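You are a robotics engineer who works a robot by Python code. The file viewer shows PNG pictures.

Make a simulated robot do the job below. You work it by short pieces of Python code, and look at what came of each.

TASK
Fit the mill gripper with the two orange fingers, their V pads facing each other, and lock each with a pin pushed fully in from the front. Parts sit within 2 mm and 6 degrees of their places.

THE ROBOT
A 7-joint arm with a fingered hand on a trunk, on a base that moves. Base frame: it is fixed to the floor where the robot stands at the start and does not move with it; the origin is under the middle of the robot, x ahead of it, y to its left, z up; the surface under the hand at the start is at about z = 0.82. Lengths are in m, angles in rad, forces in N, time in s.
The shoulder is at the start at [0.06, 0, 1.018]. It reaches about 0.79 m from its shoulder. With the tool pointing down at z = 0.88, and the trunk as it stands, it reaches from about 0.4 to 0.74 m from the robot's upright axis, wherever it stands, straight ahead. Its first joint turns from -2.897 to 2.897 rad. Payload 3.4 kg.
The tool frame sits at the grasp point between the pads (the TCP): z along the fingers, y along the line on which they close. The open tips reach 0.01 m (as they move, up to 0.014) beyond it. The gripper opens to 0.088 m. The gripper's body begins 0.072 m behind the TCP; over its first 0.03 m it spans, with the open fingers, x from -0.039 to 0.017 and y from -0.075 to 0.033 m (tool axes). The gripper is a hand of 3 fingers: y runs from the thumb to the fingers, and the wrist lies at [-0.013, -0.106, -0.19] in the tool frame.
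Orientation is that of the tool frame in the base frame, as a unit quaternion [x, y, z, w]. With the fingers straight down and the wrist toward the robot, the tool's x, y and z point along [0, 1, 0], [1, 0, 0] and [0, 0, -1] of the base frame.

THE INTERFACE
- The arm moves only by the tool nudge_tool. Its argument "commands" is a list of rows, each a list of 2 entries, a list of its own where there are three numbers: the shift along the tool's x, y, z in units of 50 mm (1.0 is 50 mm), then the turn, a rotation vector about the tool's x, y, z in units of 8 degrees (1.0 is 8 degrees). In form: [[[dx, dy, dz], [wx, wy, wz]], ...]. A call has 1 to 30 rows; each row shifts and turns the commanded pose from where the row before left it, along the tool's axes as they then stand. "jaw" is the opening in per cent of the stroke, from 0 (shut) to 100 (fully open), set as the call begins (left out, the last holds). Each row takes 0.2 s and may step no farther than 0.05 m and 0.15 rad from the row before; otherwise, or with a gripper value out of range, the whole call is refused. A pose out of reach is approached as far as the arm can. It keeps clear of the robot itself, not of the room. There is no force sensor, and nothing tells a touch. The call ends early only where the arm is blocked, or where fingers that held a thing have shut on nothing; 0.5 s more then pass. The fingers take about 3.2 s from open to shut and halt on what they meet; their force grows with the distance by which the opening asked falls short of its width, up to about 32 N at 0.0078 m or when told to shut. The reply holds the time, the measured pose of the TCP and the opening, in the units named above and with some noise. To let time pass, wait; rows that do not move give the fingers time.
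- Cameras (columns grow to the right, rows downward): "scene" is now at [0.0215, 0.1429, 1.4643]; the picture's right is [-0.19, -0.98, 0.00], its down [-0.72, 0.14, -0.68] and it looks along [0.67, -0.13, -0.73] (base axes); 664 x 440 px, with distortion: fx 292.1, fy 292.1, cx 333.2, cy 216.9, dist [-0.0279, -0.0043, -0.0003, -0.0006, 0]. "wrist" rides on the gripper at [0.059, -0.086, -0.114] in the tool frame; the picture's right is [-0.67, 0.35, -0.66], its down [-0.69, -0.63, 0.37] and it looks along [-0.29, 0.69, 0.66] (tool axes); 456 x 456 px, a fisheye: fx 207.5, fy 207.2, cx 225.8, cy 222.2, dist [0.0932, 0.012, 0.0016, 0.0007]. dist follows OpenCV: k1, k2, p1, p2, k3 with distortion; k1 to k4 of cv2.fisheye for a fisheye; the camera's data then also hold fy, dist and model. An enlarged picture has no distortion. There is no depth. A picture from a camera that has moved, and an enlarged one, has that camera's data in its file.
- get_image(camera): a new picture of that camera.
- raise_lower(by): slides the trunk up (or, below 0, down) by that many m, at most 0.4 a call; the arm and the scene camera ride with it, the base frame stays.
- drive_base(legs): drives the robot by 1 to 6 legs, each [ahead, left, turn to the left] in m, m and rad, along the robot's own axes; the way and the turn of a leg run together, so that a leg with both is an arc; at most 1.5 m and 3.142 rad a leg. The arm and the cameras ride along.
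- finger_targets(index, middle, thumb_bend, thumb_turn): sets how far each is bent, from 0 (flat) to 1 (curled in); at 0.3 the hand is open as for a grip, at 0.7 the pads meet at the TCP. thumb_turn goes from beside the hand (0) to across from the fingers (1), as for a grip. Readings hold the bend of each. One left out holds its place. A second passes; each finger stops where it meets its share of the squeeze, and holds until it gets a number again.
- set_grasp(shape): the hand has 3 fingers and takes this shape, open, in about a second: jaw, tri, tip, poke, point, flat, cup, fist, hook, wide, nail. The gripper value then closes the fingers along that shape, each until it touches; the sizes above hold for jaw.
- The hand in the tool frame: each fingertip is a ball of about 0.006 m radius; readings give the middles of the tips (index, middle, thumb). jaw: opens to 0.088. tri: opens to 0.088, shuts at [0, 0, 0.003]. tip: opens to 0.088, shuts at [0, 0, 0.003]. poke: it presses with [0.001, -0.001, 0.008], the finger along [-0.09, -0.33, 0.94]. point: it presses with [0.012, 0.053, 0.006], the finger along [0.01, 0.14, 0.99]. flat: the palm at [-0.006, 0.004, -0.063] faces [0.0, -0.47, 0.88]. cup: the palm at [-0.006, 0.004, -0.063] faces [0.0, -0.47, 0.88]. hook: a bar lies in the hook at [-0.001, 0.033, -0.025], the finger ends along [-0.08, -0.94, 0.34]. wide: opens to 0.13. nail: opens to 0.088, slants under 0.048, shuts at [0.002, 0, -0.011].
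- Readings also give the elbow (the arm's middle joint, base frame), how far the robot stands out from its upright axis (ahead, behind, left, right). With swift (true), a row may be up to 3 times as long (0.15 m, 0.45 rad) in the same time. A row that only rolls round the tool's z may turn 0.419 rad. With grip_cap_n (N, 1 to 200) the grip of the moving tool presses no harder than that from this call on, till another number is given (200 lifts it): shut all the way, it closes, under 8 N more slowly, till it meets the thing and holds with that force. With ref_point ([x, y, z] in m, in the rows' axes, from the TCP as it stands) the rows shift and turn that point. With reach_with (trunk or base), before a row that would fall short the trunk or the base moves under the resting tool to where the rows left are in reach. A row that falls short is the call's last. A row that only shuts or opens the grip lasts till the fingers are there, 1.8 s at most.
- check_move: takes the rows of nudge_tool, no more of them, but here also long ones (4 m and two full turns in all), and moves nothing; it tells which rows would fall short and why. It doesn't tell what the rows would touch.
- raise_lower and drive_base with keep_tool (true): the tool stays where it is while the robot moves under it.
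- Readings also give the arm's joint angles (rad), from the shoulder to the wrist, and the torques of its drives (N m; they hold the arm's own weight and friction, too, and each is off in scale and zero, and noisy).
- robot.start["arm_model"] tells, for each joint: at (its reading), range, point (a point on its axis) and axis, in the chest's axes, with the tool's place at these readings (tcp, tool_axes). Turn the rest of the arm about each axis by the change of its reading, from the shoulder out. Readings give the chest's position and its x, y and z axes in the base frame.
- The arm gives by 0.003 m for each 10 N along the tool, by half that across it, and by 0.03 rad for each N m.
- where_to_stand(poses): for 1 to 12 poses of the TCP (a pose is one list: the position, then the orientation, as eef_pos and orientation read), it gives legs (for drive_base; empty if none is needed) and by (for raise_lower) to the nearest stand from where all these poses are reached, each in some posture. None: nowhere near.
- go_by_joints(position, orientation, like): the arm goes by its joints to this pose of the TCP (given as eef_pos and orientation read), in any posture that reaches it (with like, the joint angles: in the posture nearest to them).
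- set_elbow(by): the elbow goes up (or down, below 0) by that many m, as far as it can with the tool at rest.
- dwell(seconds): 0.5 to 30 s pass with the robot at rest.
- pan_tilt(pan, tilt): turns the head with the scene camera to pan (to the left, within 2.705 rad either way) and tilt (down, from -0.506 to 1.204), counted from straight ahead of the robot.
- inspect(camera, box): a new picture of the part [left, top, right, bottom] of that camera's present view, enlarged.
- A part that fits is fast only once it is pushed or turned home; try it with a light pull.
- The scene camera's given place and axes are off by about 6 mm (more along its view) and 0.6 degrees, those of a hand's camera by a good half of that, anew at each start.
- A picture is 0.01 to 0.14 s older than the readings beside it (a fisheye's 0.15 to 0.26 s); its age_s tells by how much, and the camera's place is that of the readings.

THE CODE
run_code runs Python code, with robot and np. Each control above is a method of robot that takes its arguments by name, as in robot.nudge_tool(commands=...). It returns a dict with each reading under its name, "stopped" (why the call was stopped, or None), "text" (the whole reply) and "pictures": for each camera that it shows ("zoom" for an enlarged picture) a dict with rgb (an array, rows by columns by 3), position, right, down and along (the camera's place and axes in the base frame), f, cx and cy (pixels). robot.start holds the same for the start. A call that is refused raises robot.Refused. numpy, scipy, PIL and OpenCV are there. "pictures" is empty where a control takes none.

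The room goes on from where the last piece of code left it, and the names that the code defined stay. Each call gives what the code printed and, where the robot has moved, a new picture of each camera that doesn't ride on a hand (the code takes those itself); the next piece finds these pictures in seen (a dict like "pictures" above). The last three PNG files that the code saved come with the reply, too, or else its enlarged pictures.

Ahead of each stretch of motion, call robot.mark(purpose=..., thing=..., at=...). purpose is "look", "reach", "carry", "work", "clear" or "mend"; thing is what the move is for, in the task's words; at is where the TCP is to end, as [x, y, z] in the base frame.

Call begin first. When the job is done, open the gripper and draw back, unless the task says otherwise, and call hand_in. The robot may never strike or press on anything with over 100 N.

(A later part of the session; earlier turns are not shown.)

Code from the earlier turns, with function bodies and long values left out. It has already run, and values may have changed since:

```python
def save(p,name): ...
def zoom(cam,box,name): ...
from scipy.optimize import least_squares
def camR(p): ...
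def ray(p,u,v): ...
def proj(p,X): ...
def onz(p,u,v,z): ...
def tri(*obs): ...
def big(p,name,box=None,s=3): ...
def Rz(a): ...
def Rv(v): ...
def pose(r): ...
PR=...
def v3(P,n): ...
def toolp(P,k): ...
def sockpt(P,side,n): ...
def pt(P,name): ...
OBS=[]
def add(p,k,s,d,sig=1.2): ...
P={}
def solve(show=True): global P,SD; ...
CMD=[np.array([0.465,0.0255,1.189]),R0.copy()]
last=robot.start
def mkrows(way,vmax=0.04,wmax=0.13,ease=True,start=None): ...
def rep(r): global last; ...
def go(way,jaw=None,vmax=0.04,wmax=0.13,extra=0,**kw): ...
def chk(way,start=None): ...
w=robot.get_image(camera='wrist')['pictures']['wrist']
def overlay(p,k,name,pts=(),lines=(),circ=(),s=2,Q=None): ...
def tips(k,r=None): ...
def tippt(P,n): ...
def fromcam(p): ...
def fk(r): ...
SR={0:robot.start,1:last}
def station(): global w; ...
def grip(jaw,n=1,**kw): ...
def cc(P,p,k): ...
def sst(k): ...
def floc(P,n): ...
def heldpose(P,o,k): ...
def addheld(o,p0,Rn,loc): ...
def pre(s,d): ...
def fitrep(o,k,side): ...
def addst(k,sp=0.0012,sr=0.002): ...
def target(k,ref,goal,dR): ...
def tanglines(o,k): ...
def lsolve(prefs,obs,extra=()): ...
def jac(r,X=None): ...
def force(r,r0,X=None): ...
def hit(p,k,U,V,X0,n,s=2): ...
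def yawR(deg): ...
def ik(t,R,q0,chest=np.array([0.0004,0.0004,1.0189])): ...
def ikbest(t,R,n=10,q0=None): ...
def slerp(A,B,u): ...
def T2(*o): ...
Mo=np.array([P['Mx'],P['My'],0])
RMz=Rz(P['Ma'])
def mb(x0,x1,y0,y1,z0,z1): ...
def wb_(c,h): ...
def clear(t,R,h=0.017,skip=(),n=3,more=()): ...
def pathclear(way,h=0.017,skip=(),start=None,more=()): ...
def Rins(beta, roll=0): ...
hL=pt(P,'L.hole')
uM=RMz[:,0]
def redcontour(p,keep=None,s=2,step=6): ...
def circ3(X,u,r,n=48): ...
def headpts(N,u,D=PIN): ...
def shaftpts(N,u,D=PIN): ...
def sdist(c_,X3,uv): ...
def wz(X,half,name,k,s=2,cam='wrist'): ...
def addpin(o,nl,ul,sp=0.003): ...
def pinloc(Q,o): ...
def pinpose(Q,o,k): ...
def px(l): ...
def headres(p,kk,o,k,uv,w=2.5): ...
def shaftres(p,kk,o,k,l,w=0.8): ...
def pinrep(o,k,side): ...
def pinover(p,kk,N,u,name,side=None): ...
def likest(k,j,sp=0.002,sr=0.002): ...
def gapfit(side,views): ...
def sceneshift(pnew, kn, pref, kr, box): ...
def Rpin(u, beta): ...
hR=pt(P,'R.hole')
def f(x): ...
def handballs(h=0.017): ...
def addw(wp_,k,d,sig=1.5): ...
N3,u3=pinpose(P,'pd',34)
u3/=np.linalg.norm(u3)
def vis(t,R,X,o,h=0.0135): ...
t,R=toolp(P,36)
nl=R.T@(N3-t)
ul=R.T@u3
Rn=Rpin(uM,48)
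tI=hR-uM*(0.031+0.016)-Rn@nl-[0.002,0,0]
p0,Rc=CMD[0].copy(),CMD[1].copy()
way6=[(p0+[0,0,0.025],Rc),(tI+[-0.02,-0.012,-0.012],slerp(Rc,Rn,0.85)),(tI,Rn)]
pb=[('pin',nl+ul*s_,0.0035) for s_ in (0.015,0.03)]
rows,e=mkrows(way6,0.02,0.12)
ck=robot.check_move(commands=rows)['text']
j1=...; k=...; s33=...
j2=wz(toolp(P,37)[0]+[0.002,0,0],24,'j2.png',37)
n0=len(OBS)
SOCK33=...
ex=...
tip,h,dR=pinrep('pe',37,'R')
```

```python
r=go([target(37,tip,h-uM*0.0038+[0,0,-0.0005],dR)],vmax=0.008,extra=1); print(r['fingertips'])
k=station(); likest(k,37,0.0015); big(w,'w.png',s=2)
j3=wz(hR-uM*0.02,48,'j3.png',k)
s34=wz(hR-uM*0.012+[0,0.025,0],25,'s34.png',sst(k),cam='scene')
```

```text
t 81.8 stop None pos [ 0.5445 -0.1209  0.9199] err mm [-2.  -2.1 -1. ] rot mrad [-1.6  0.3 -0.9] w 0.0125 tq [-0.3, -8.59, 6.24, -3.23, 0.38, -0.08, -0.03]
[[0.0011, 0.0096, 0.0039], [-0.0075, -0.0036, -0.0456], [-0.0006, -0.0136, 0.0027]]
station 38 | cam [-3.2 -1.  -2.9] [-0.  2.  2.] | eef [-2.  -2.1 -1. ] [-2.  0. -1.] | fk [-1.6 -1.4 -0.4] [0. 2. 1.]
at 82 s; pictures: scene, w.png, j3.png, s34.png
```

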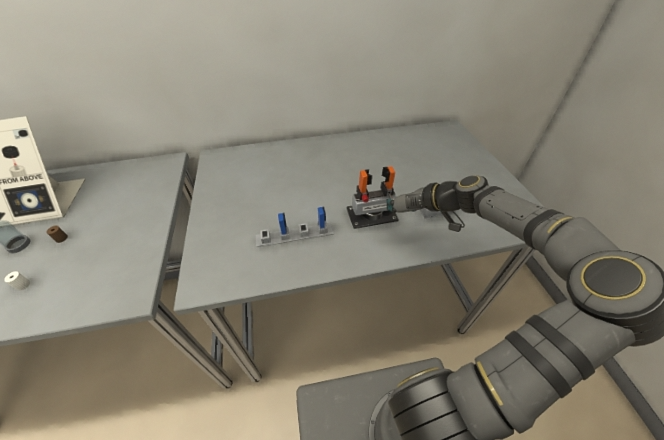

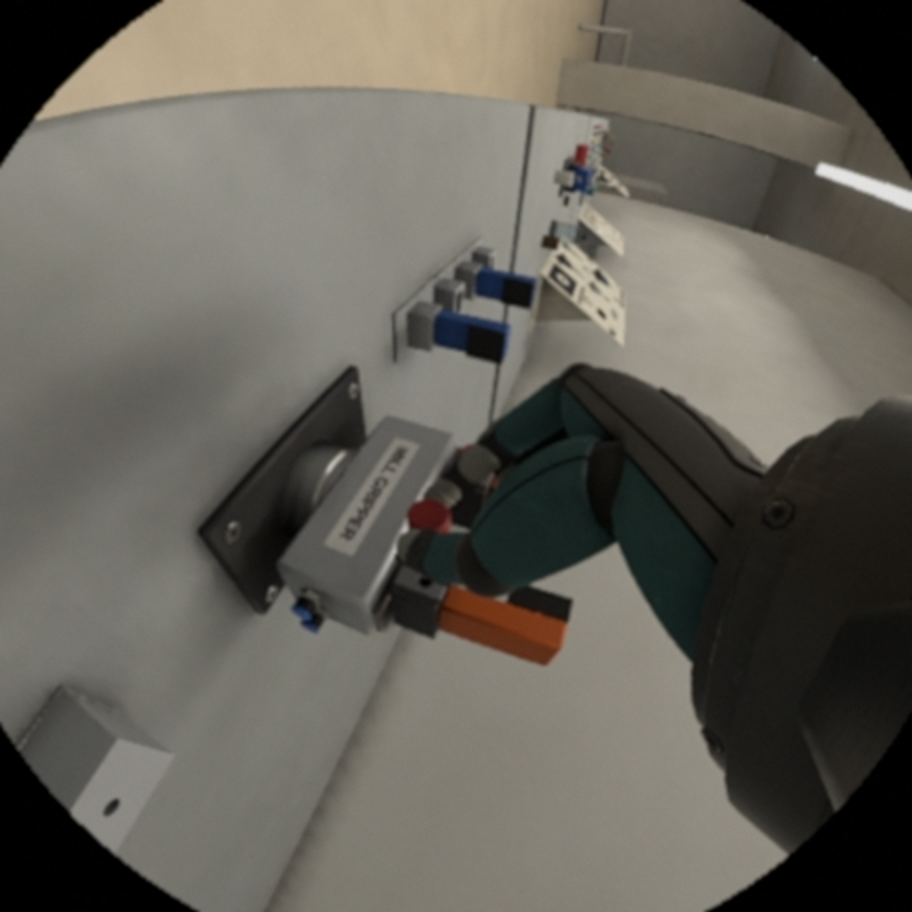

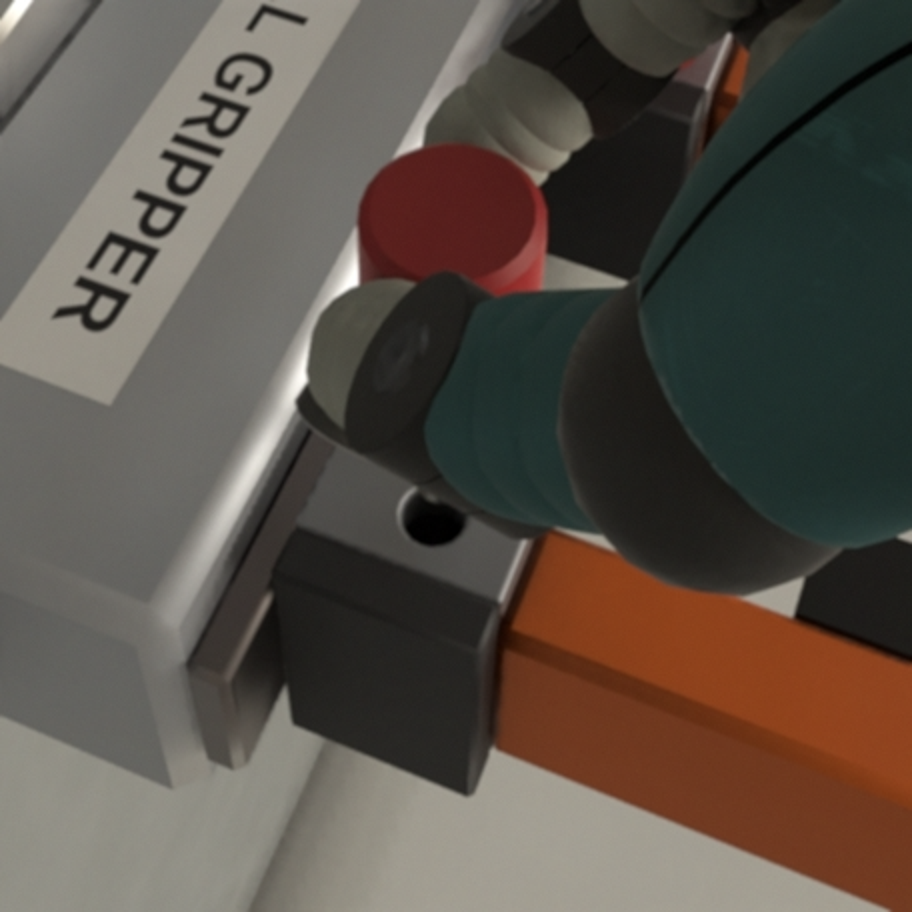

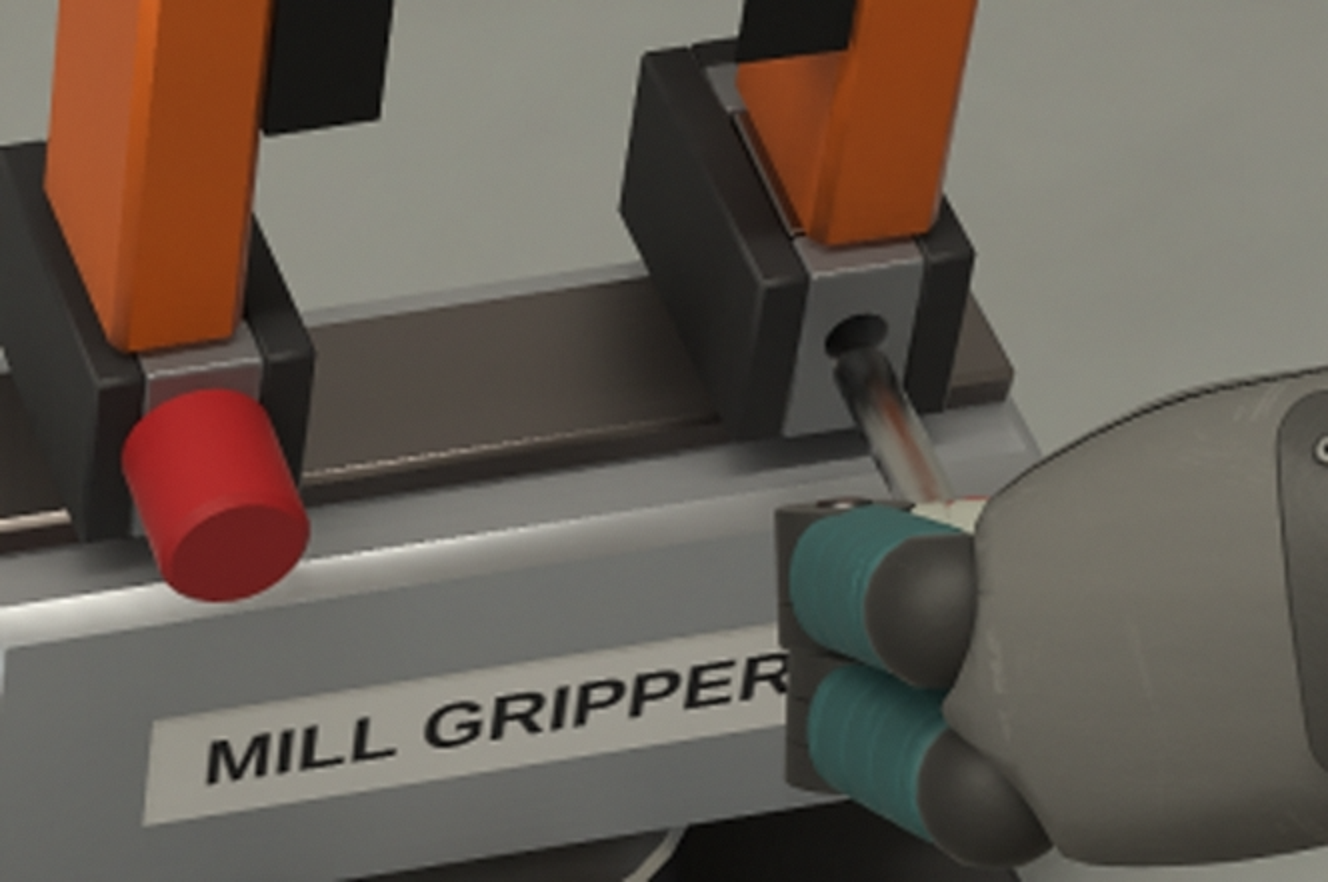

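```python
n0=len(OBS)
add(j3,38,2,pre('R.',{'hole':(432,515),'ftr':(500,605),'fbr':(296,526)}))
addw(w,38,{'F.sFR':(232,532),'F.sFL':(354,390),'F.bh':(112,807),'F.bd':(173,754)},3)
add(s34,'s38_',2,SOCK33)
addpin('pf',*pinloc(P,'pe'),0.0004)
ex=[headres(j3,38,'pf',38,redcontour(j3,lambda x,y:y<262 or (x>538 and y<285) or (x<364 and y<278))),
    headres(s34,'s38_','pf',38,px([(975,495)]),1.0),
    shaftres(s34,'s38_','pf',38,[(835,382),(864,438),(892,494),(898,385),(926,440),(951,490),(860,347)])]
lsolve(['k38','s38_','pfn','pfu'],OBS[n0:],ex)
tip,h,dR=pinrep('pf',38,'R'); print(toolp(P,38)[0]-CMD[0])
pinover(j3,38,*pinpose(P,'pf',38),'o1.png','R'); pinover(s34,'s38_',*pinpose(P,'pf',38),'o2.png','R')
```

```text
rms 0.64 []
k38p0=0.0026(0.3) k38r0=-0.0003(1.5) k38p1=0.0013(0.2) k38r1=0.0034(1.9) k38p2=0.0027(0.2) k38r2=-0.0086(2.1) s38_r0=0.0000(0.7) s38_r1=-0.0001(0.3) s38_r2=-0.0002(0.6) pfn0=-0.0072(0.1) pfu0=0.0058(89.2) pfn1=-0.0014(0.2) pfu1=-0.0051(10.6) pfn2=0.0102(0.3) pfu2=0.0052(102.7)
tip-hole mm [-4.11  1.71  1.14] neck-hole [-35.11   1.86   1.35] turn needed deg [ 0.0105 -0.3953  0.2718] in hand [-0.0072 -0.0014  0.0102] [-0.6558  0.0195  0.7547]
[-0.0006  0.0003 -0.0002]
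at 82 s; pictures: o1.png, o2.png
```

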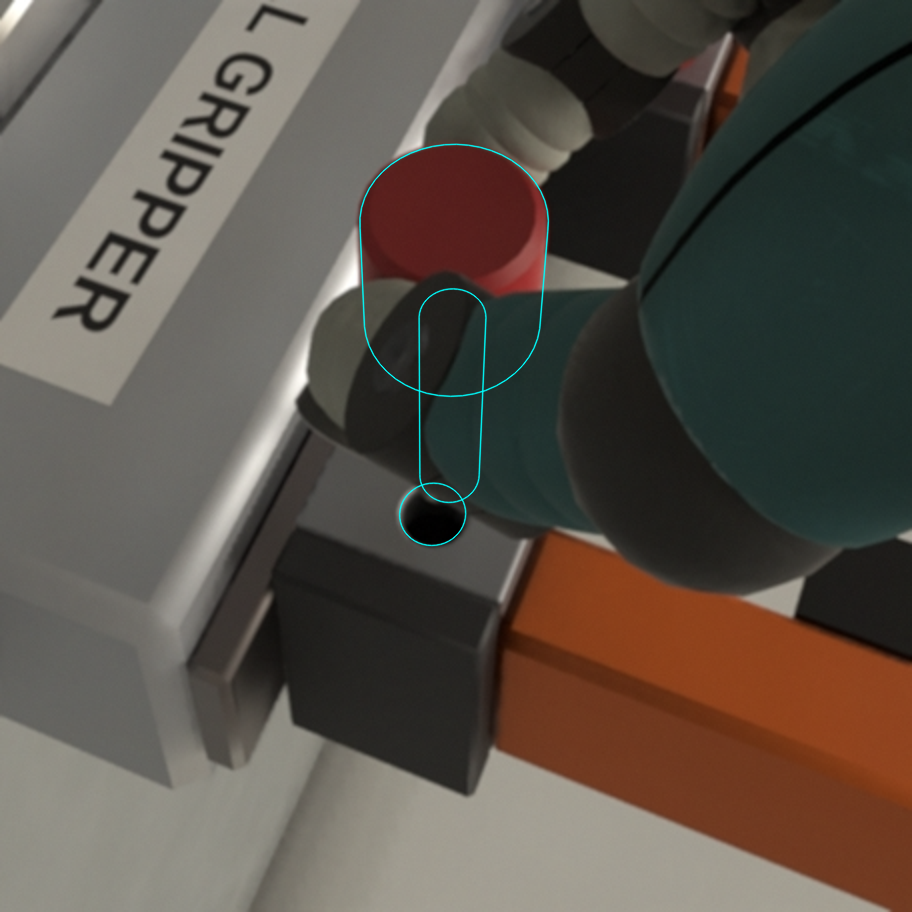

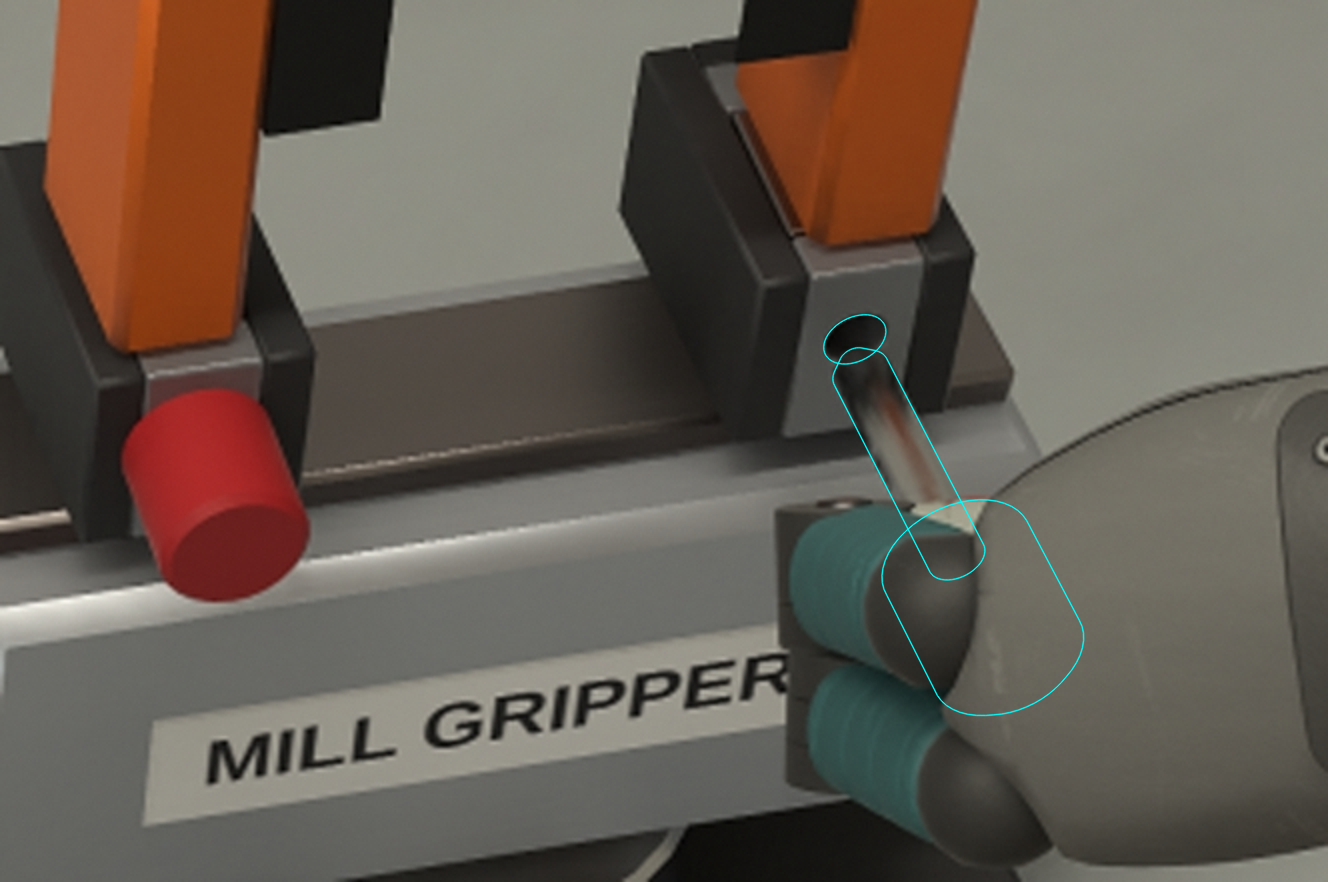

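```python
robot.mark(purpose='work',thing='pin into the right socket',at=(CMD[0]+uM*0.036).tolist())
I3=np.eye(3)
r=go([target(38,tip,h-uM*0.003+[0,0,0.0002],I3),target(38,tip,h+uM*0.006+[0,0,0.0002],I3)],vmax=0.003); print(r['fingertips'])
k=station(); likest(k,38,0.001); print('force',force(last,SR[38],h)); big(w,'w.png',s=2)
j4=wz(hR-uM*0.015,48,'j4.png',k)
s35=wz(hR-uM*0.012+[0,0.025,0],25,'s35.png',sst(k),cam='scene')
```

```text
t 83.0 stop None pos [ 0.5553 -0.1193  0.9184] err mm [-1.4  0.9 -1.6] rot mrad [-1.6  0.3 -0.9] w 0.0125 tq [-0.47, -8.9, 6.21, -3.26, 0.39, -0.05, -0.03]
[[0.0011, 0.0096, 0.0039], [-0.0075, -0.0036, -0.0456], [0.0008, -0.0137, 0.0022]]
station 39 | cam [-2.7  1.7 -1.2] [-0.  0. -0.] | eef [-1.4  0.9 -1.6] [-2.  0. -1.] | fk [-1.1 -0.4 -0.2] [ 1.  1. -1.]
force [-0.0186 -0.1173  0.0422]
at 83 s; pictures: scene, w.png, j4.png, s35.png
```

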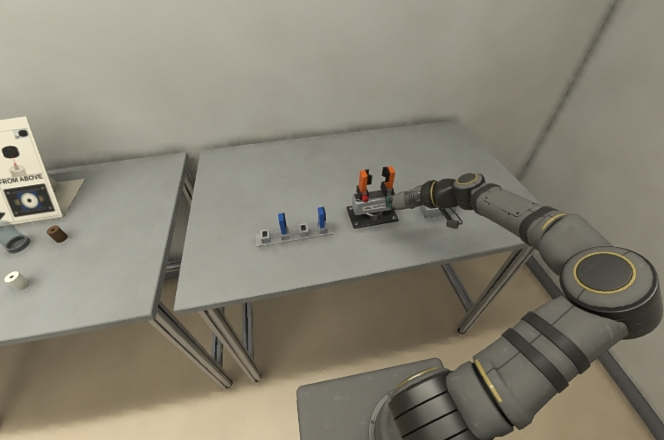

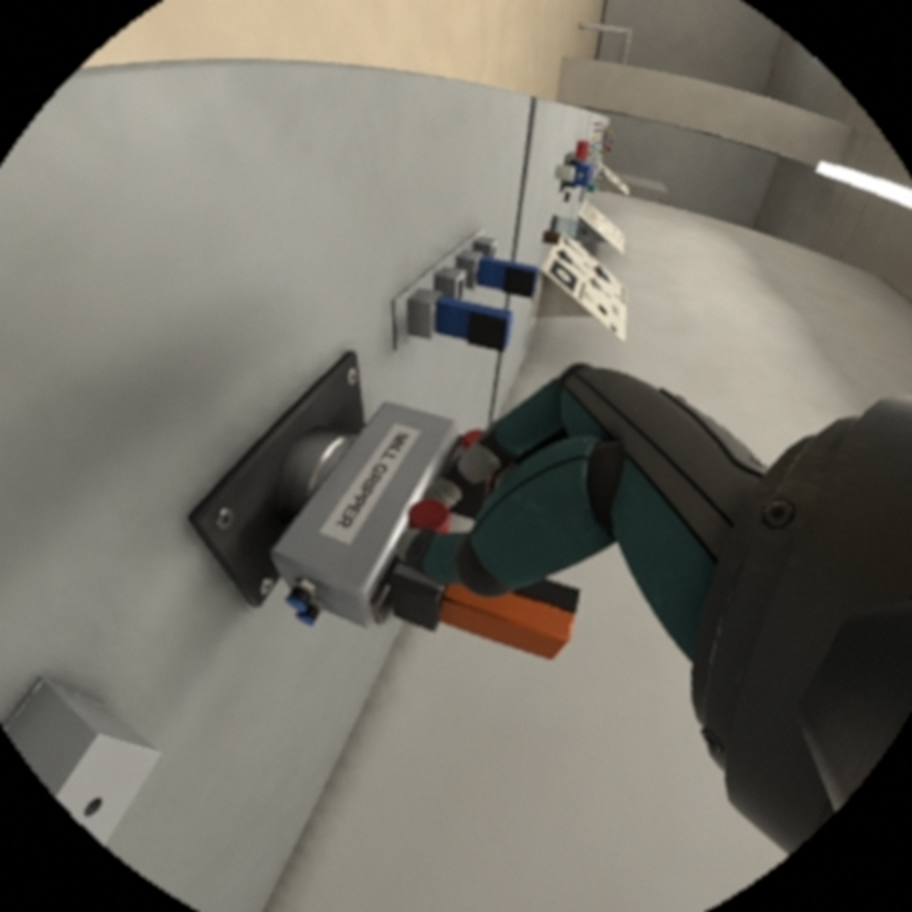

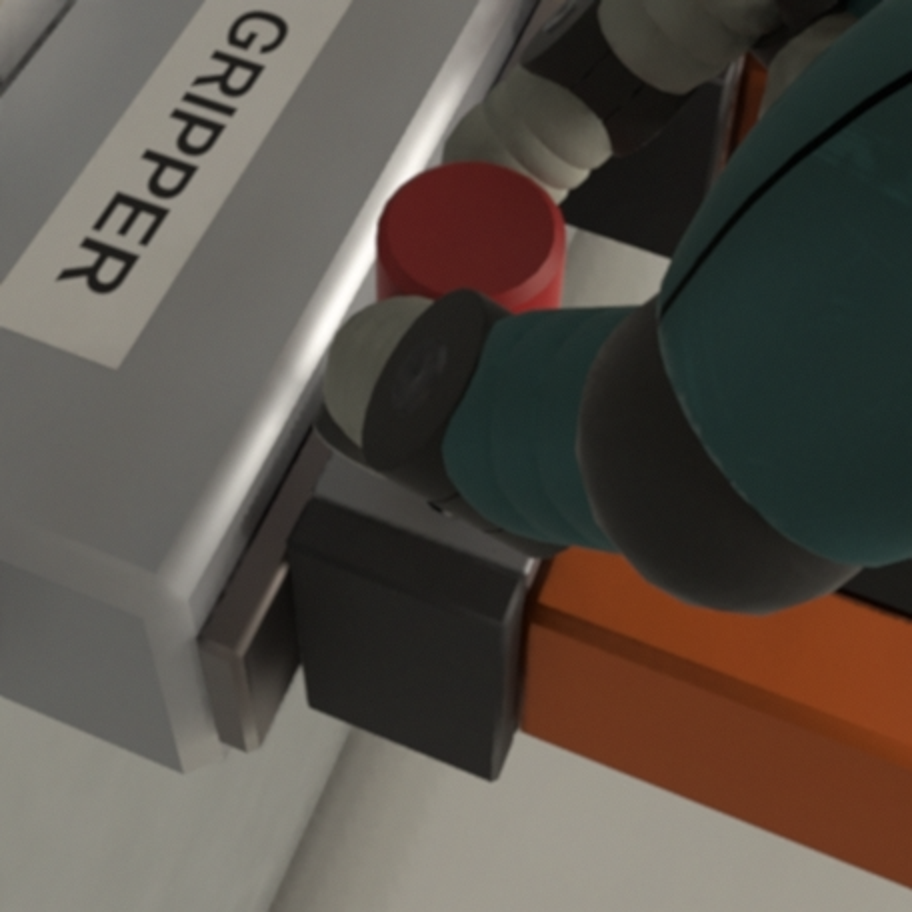

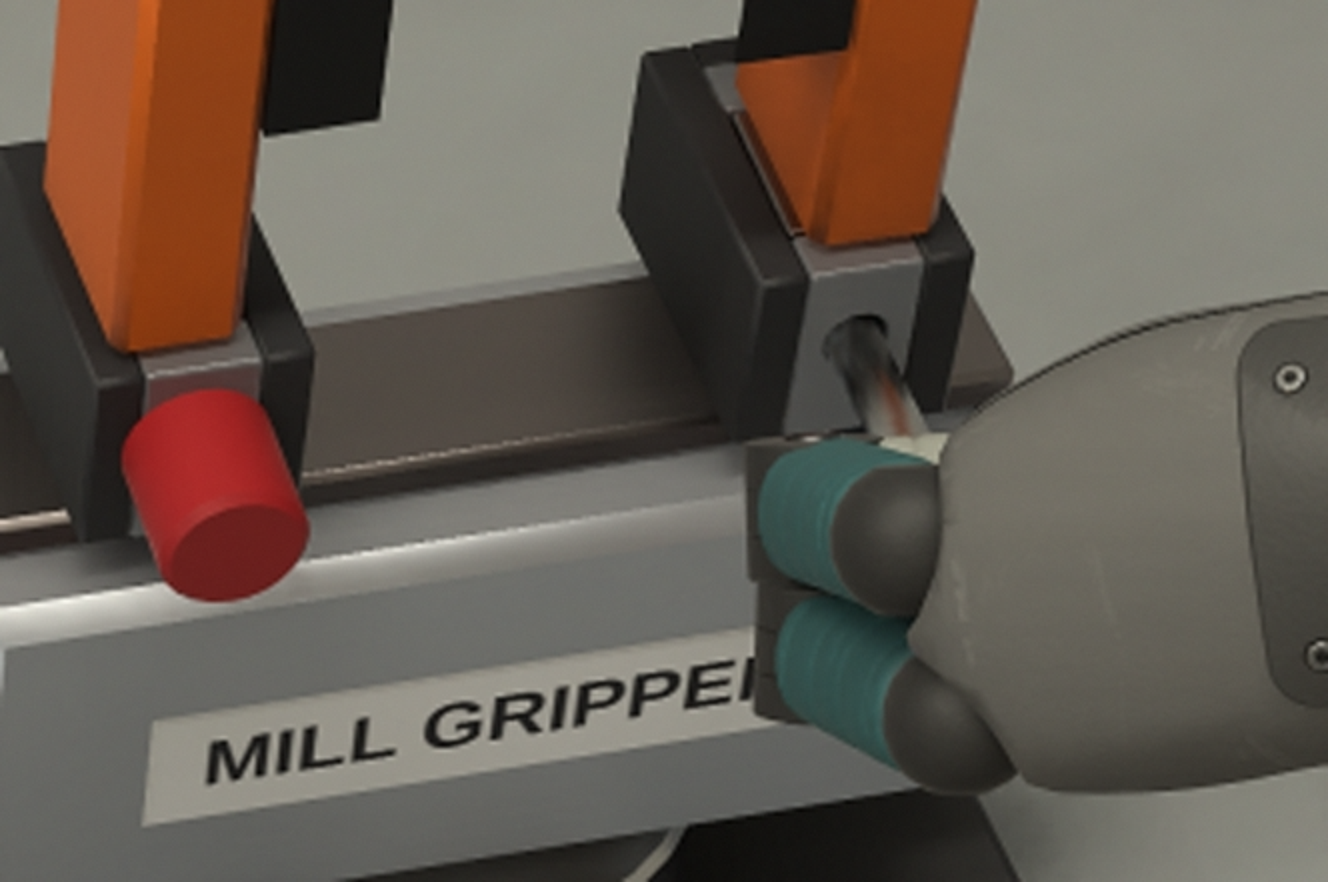

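```python
r=go([(CMD[0]+uM*0.0275+[0,-0.0005,0],CMD[1])],vmax=0.005); print(r['fingertips'])
k=station(); likest(k,38,0.001); print('force',force(last,SR[39],h)); big(w,'w.png',s=2)
j5=wz(hR-uM*0.005,40,'j5.png',k)
s36=wz(hR-uM*0.012+[0,0.025,0],25,'s36.png',sst(k),cam='scene')
```

```text
t 85.0 stop None pos [ 0.5804 -0.1211  0.9192] err mm [-3.8 -1.1 -0.8] rot mrad [ 2.8  4.8 -1. ] w 0.0132 tq [-0.38, -10.21, 6.8, -3.79, 0.49, -0.64, -0.15]
[[0.0012, 0.0091, 0.0026], [-0.0069, -0.0024, -0.0479], [0.0008, -0.0137, 0.0022]]
station 40 | cam [-3.7 -0.4 -2.7] [-0.  2.  1.] | eef [-3.8 -1.1 -0.8] [ 3.  5. -1.] | fk [-2.3 -0.6 -0.8] [1. 2. 1.]
force [-2.8614  0.6167 -0.8429]
at 85 s; pictures: scene, w.png, j5.png, s36.png
```

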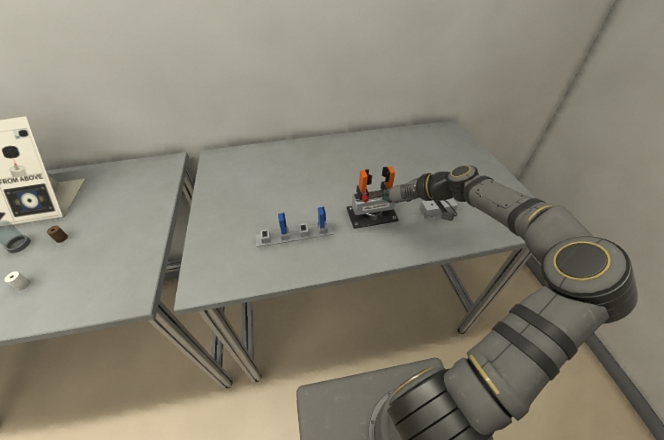

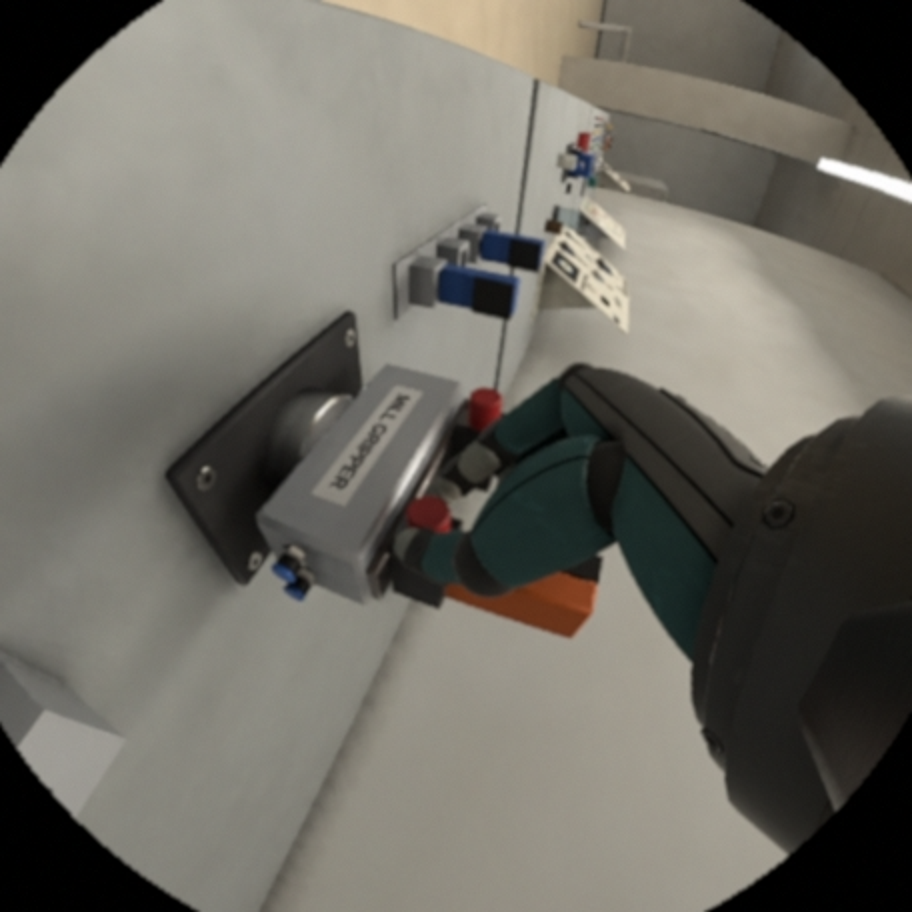

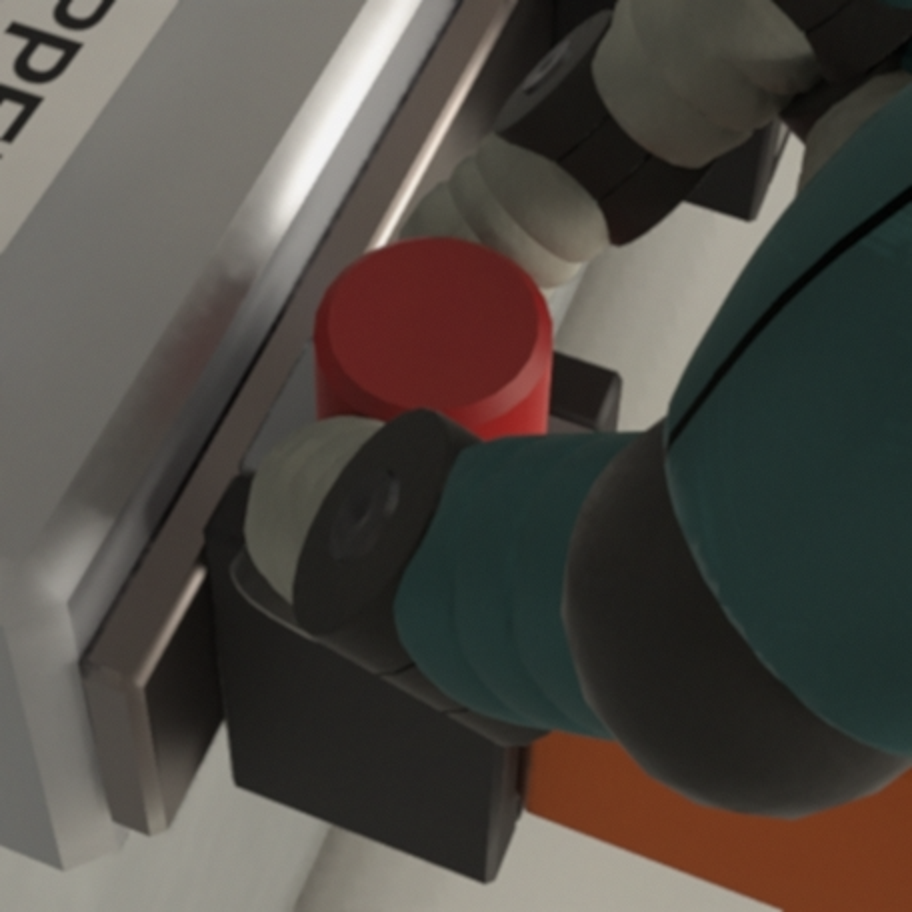

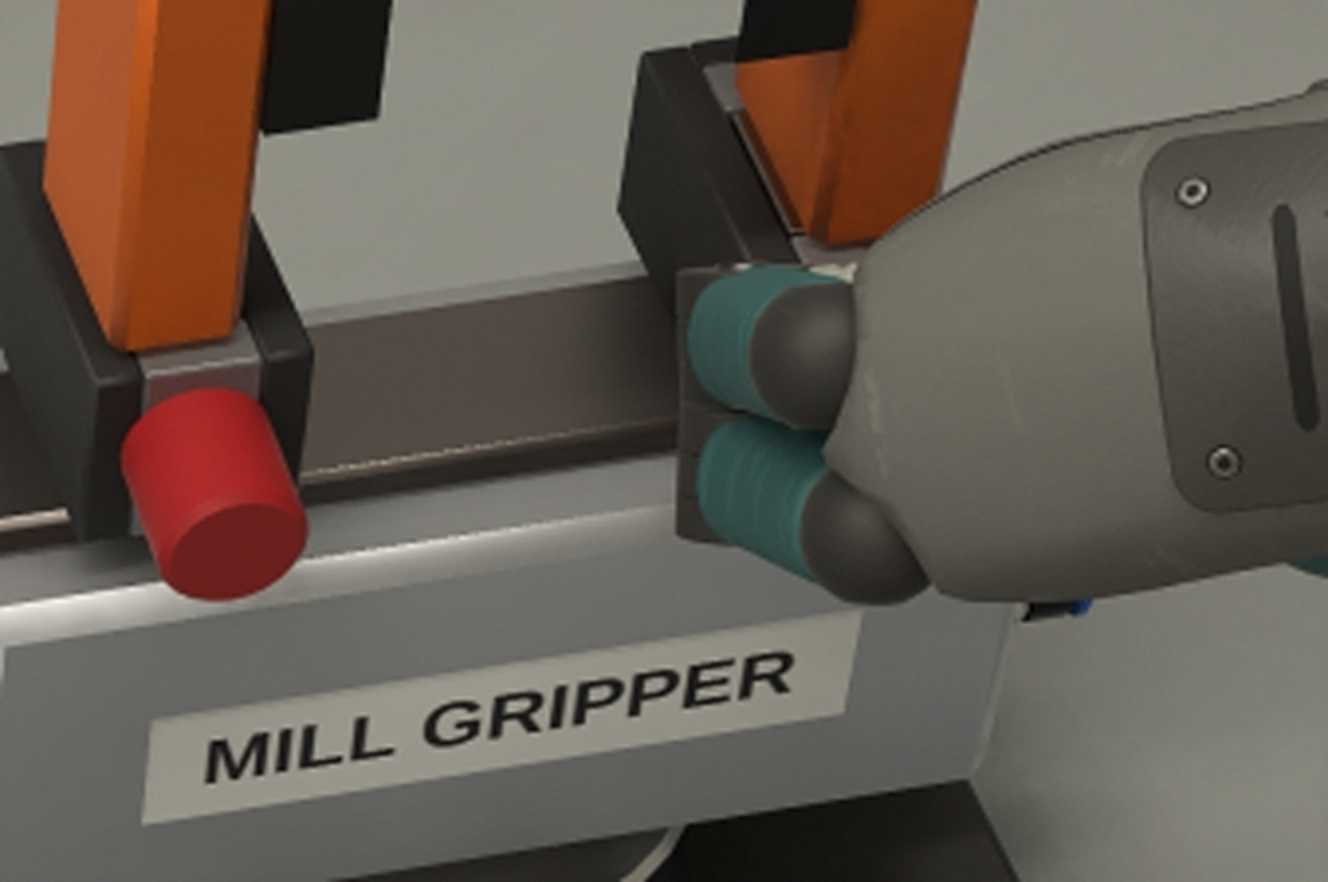

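```python
n0=len(OBS)
for n,X in (('rb',Mo+RMz@[0.038,-0.048,0.9058]),('rt',Mo+RMz@[0.038,-0.048,0.9275])):
    for i in range(3): PR['F%s%d'%(n,i)]=(X[i],0.0007); P['F%s%d'%(n,i)]=X[i]
add(j1,37,2,{'F.rb':(317,681),'F.rt':(461,742)}); add(j3,38,2,{'F.rb':(294,722),'F.rt':(471,797)})
add(j5,40,2,{'F.rb':(236,785),'F.rt':(491,884),'R.fbr':(241,471),'R.fbl':(312,338)})
addw(w,40,{'F.sFR':(206,477),'F.sFL':(350,338),'F.bd':(125,739)},3)
lsolve(['k40','Frb','Frt'],OBS[n0:])
N,u=gapfit('R',[(j5,40,redcontour(j5,lambda x,y:y<395 or (x>540 and y<425) or (x<320 and y<410)))])
t,R=toolp(P,40); print(R.T@(N-t),pinloc(P,'pf')[0],'if unslipped',RMz.T@(pinpose(P,'pf',40)[0]-hR))
pinover(j5,40,hR,uM,'o1.png')
j6=wz(hL-uM*0.005,20,None,40); pinover(j6,40,hL,uM,'o2.png')
```

```text
rms 0.78 [(40, 'F.sFR', array([1.1, 2.6]))]
k40p0=0.0031(0.3) k40r0=0.0001(1.6) k40p1=0.0015(0.2) k40r1=0.0029(1.9) k40p2=0.0019(0.1) k40r2=-0.0088(1.8) Frb0=0.6317(0.6) Frb1=-0.1318(0.3) Frb2=0.9058(0.2) Frt0=0.6316(0.6) Frt1=-0.1318(0.3) Frt2=0.9278(0.2)
neck-hole mm [-0.3714 -0.1798 -0.0568] deg [0.3159 0.0599] 0.16975612755062358
[-0.0055 -0.0021  0.008 ] [-0.0072 -0.0014  0.0102] if unslipped [ 0.0025  0.0004 -0.0002]
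at 85 s; pictures: o1.png, o2.png
```

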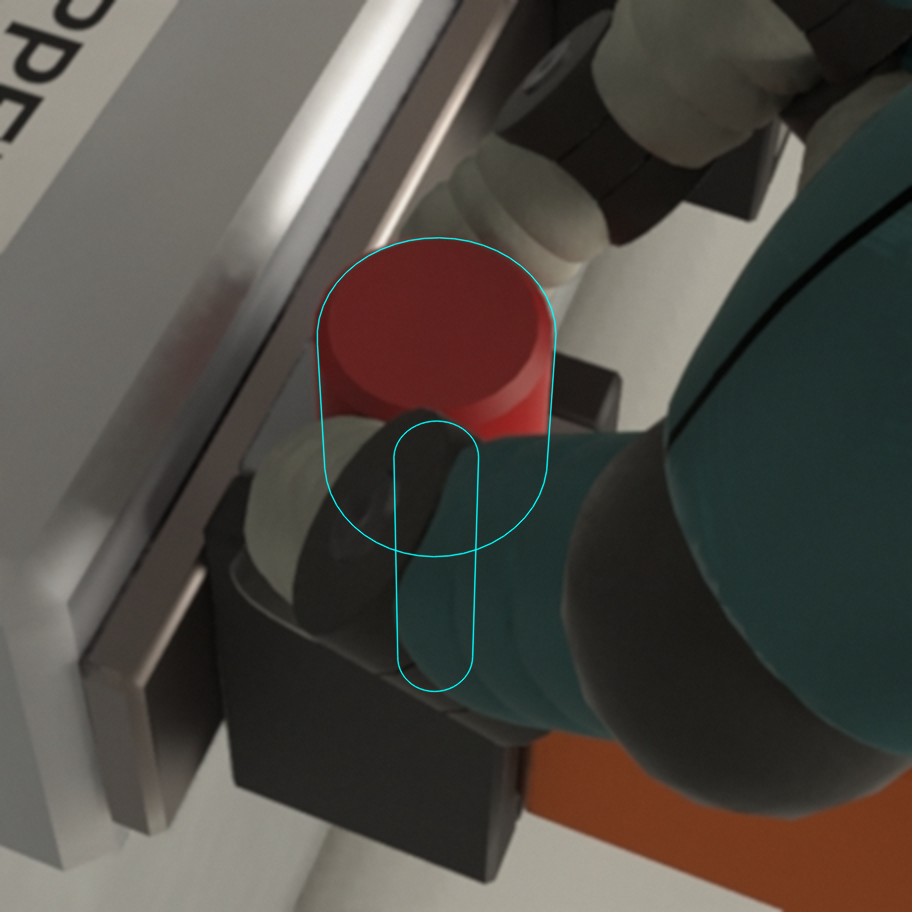

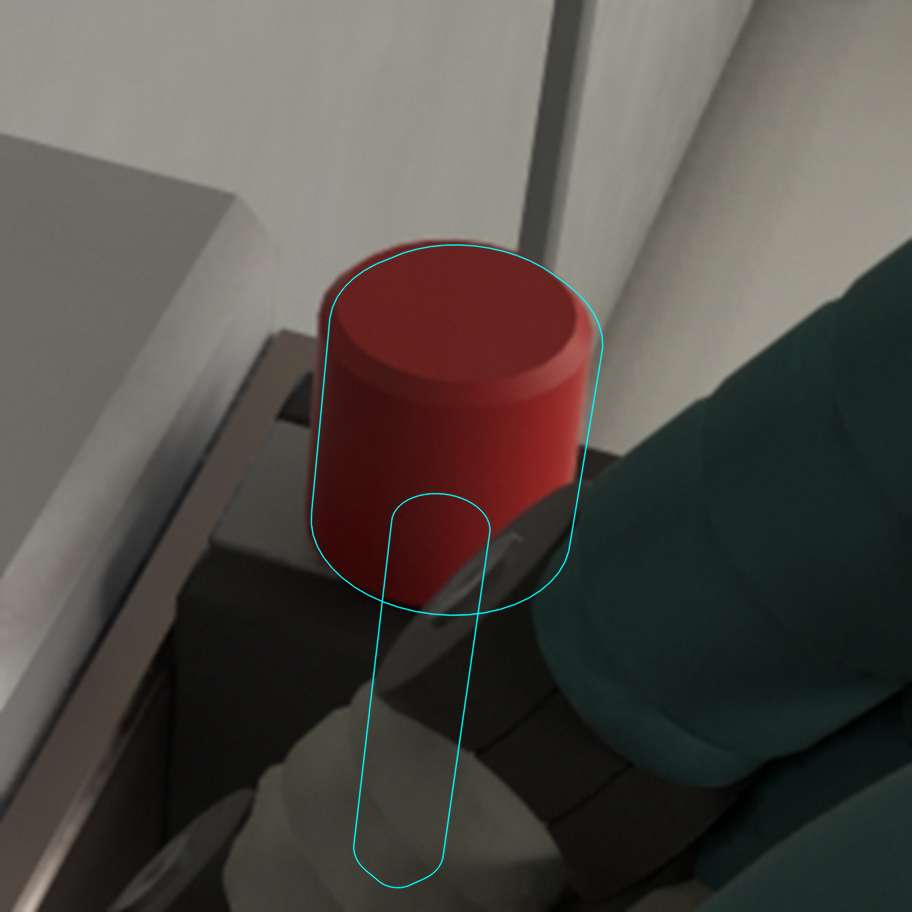

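```python
pEnd=CMD[0]-uM*0.10+[0,-0.02,0.02]
robot.mark(purpose='clear',thing='pin in the right socket',at=pEnd.tolist())
r=go([(CMD[0]-uM*0.0008,CMD[1])],jaw=36,extra=3)
if r['gripper_width']>0.024:
    wy=[(CMD[0]-uM*0.035+[0,0,0.004],CMD[1]),(pEnd,CMD[1])]
    chk(wy); r=go(wy,vmax=0.025)
k=station(); likest(k,38,0.0015); big(w,'w.png',s=2)
s37=wz((hL+hR)/2+[0.005,0,0.02],30,'s37.png',sst(k),cam='scene')
j7=wz(hR+[0,0,0.005],32,'j7.png',k)
```

```text
t 86.7 stop None pos [ 0.5833 -0.1203  0.9195] err mm [-0.1 -0.3 -0.5] rot mrad [ 0.2  0.3 -0. ] w 0.0323 tq [-0.06, -10.19, 6.29, -3.12, 0.43, 0.0, -0.05]
every row is in reach
fingertips at the last pose, as now bent (base frame): [[0.486, -0.121, 0.937], [0.459, -0.147, 0.971], [0.486, -0.165, 0.938]]
t 88.5 stop None pos [ 0.4834 -0.1429  0.9401] err mm [-0.8 -0.3  0.1] rot mrad [-0.6 -1.5  1.8] w 0.0323 tq [-0.45, -7.2, 5.74, -3.27, 0.4, 0.1, -0.02]
station 41 | cam [-0.5 -0.5 -1.3] [-1.  1.  0.] | eef [-0.8 -0.3  0.1] [-1. -2.  2.] | fk [ 0.2 -0.8  1. ] [ 0. -0.  1.]
at 89 s; pictures: scene, w.png, s37.png, j7.png
```

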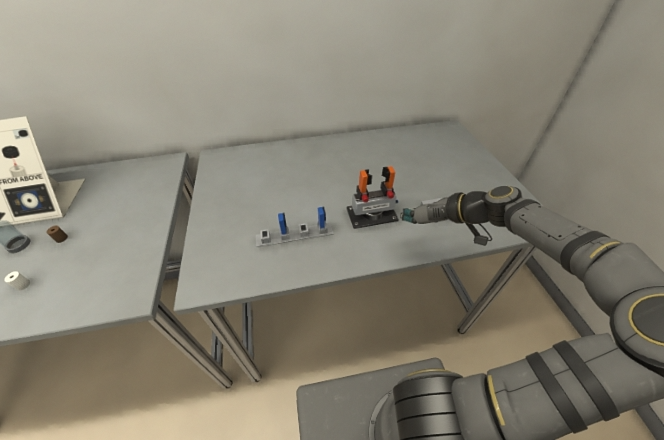

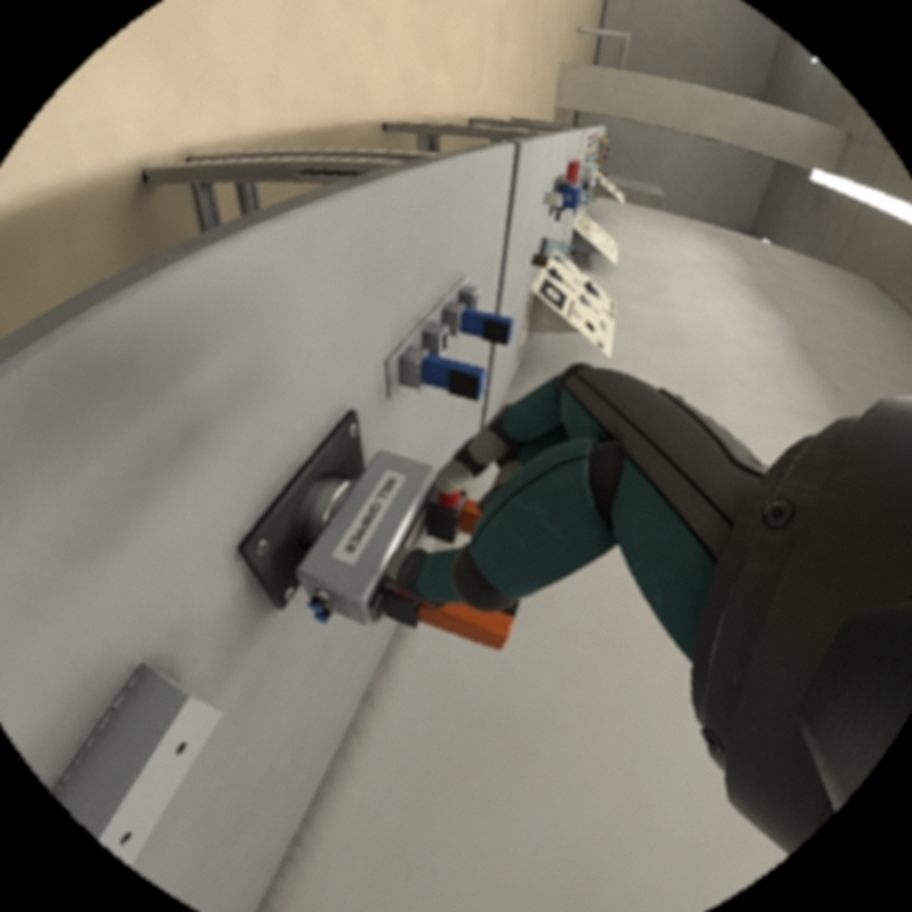

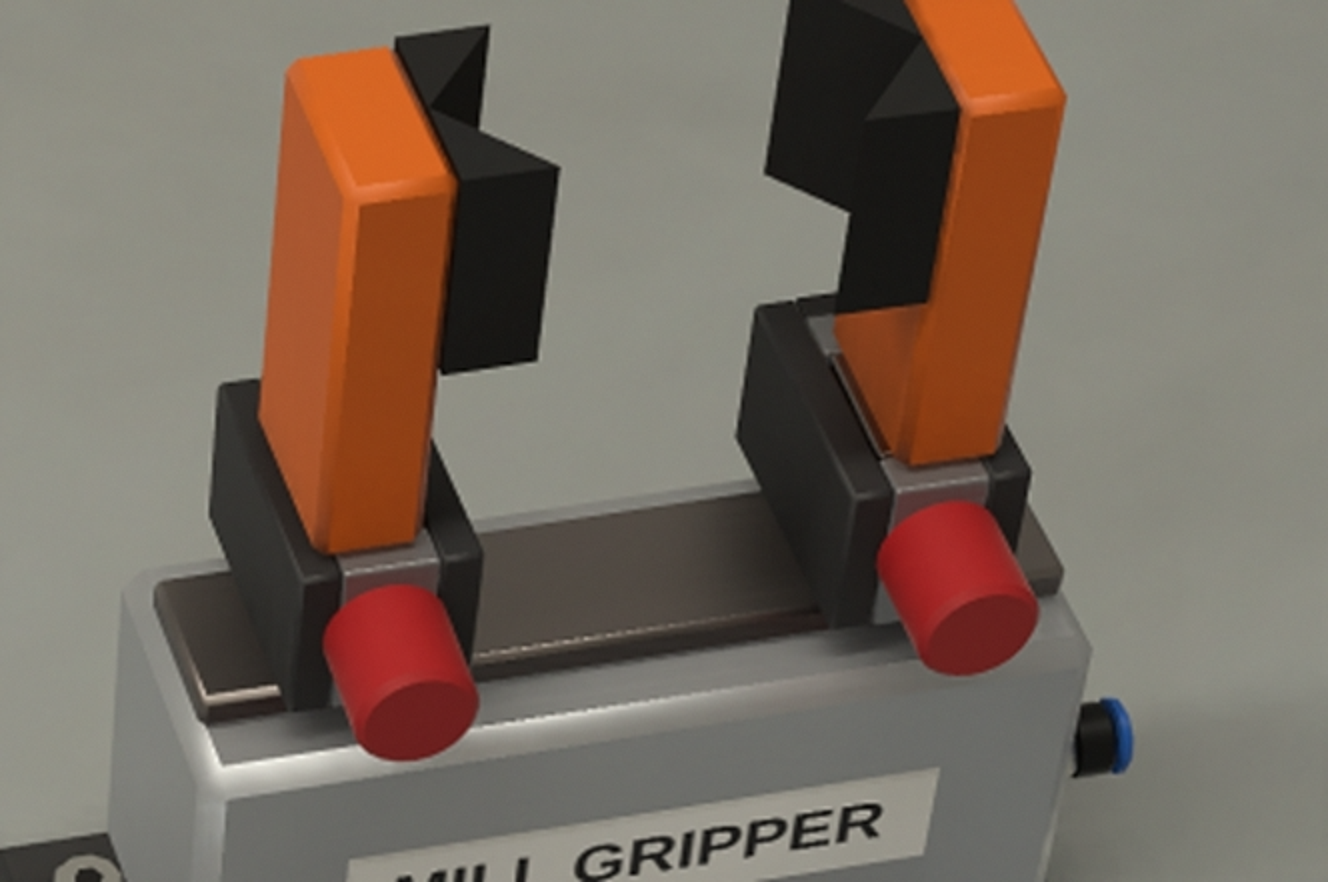

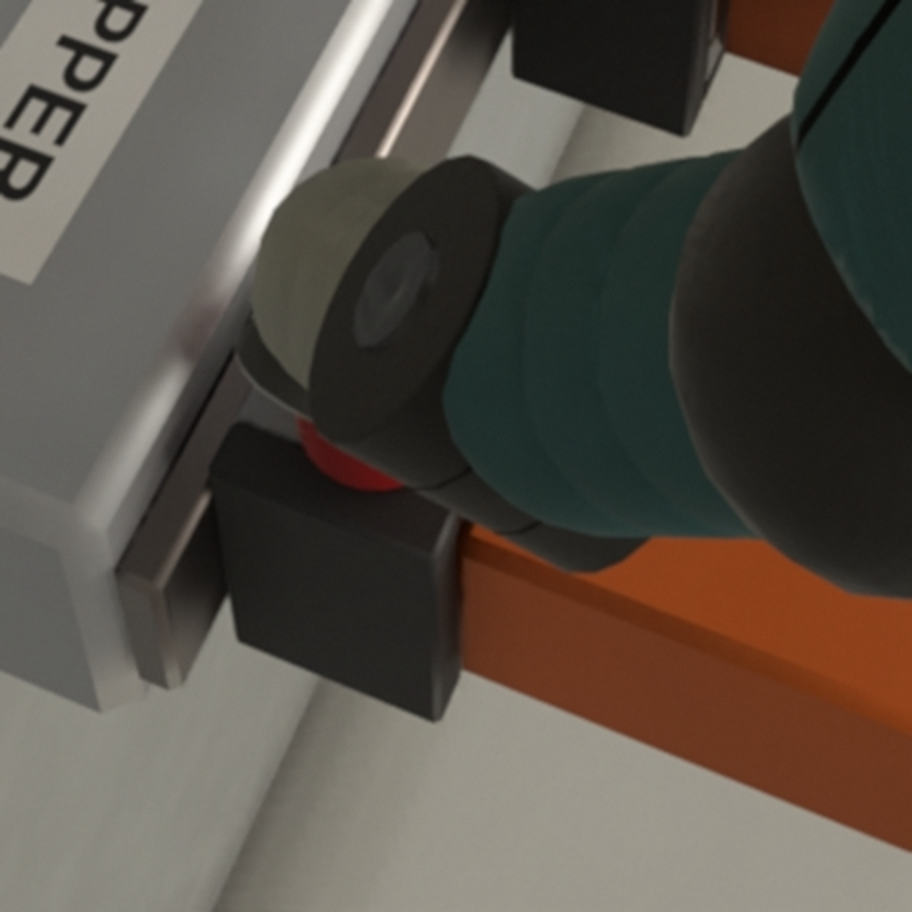

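```python
n0=len(OBS)
add(s37,'s41_',2,{'L.ftl':(342,574),'L.ftr':(439,560),'R.ftl':(895,490),'R.ftr':(989,477),'R.fbl':(873,623),'F.bo':(227,801),'F.sc':(209,514)})
lsolve(['s41_'],OBS[n0:])
for side,x0,x1 in (('L',140,260),('R',420,540)):
    p=dict(s37); im=s37['rgb'].copy(); im[:,:x0]=0; im[:,x1:]=0; p['rgb']=im
    gapfit(side,[(s37,'s41_',redcontour(p))])
c_=cc(P,s37,'s41_')
for side,a,d in (('L',-np.pi/2,{'li':(396,38),'lt':(490,25),'vc':(430,106),'rt':(560,166),'ri':(459,179),'rtb':(537,360),'rib':(443,374),'otr2':(359,207),'obl1':(258,415),'obr2':(330,555),'ofr2':(414,542)}),
                 ('R',np.pi/2,{'lt':(866,119),'li':(958,110),'rtb':(764,173),'lib':(928,302),'ltb':(836,313),'obl2':(994,455),'ofl2':(912,465),'vc':(922,40)})):
    def f(x): return np.r_[np.concatenate([proj(c_,pt(P,side+'.c')+x[:3]+Rv(x[3:])@Rz(P['Ma']+a)@(floc(P,n)+[0,0,0.0679]))[0]-px(uv) for n,uv in d.items()]),x[:2]/0.0003]
    s=least_squares(f,[0,0,-0.0096,0,0,0],x_scale=[1e-3]*3+[.02]*3); print(side,'cross hole offset mm',(s.x[:3]+[0,0,P['hz']])*1e3,'tilt deg',np.degrees(s.x[3:]))
zf=zoom('scene',[235,150,465,280],'zf.png'); big(zf,'zf.png',s=2)
```

```text
rms 0.47 []
s41_r0=-0.0000(0.7) s41_r1=0.0001(0.3) s41_r2=-0.0002(0.6)
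neck-hole mm [-0.758   0.5167 -0.0183] deg [-0.9026  0.5914] 0.5690456195227221
neck-hole mm [-1.0516 -0.1953  0.2005] deg [0.1454 0.0915] 0.6200548723192116
L cross hole offset mm [-0.0888 -0.1479 -0.5241] tilt deg [-0.1964 -0.2928  0.0311]
R cross hole offset mm [-0.1951 -0.4885 -0.4533] tilt deg [-0.0717 -0.0358 -0.7258]
at 89 s; pictures: zf.png
```

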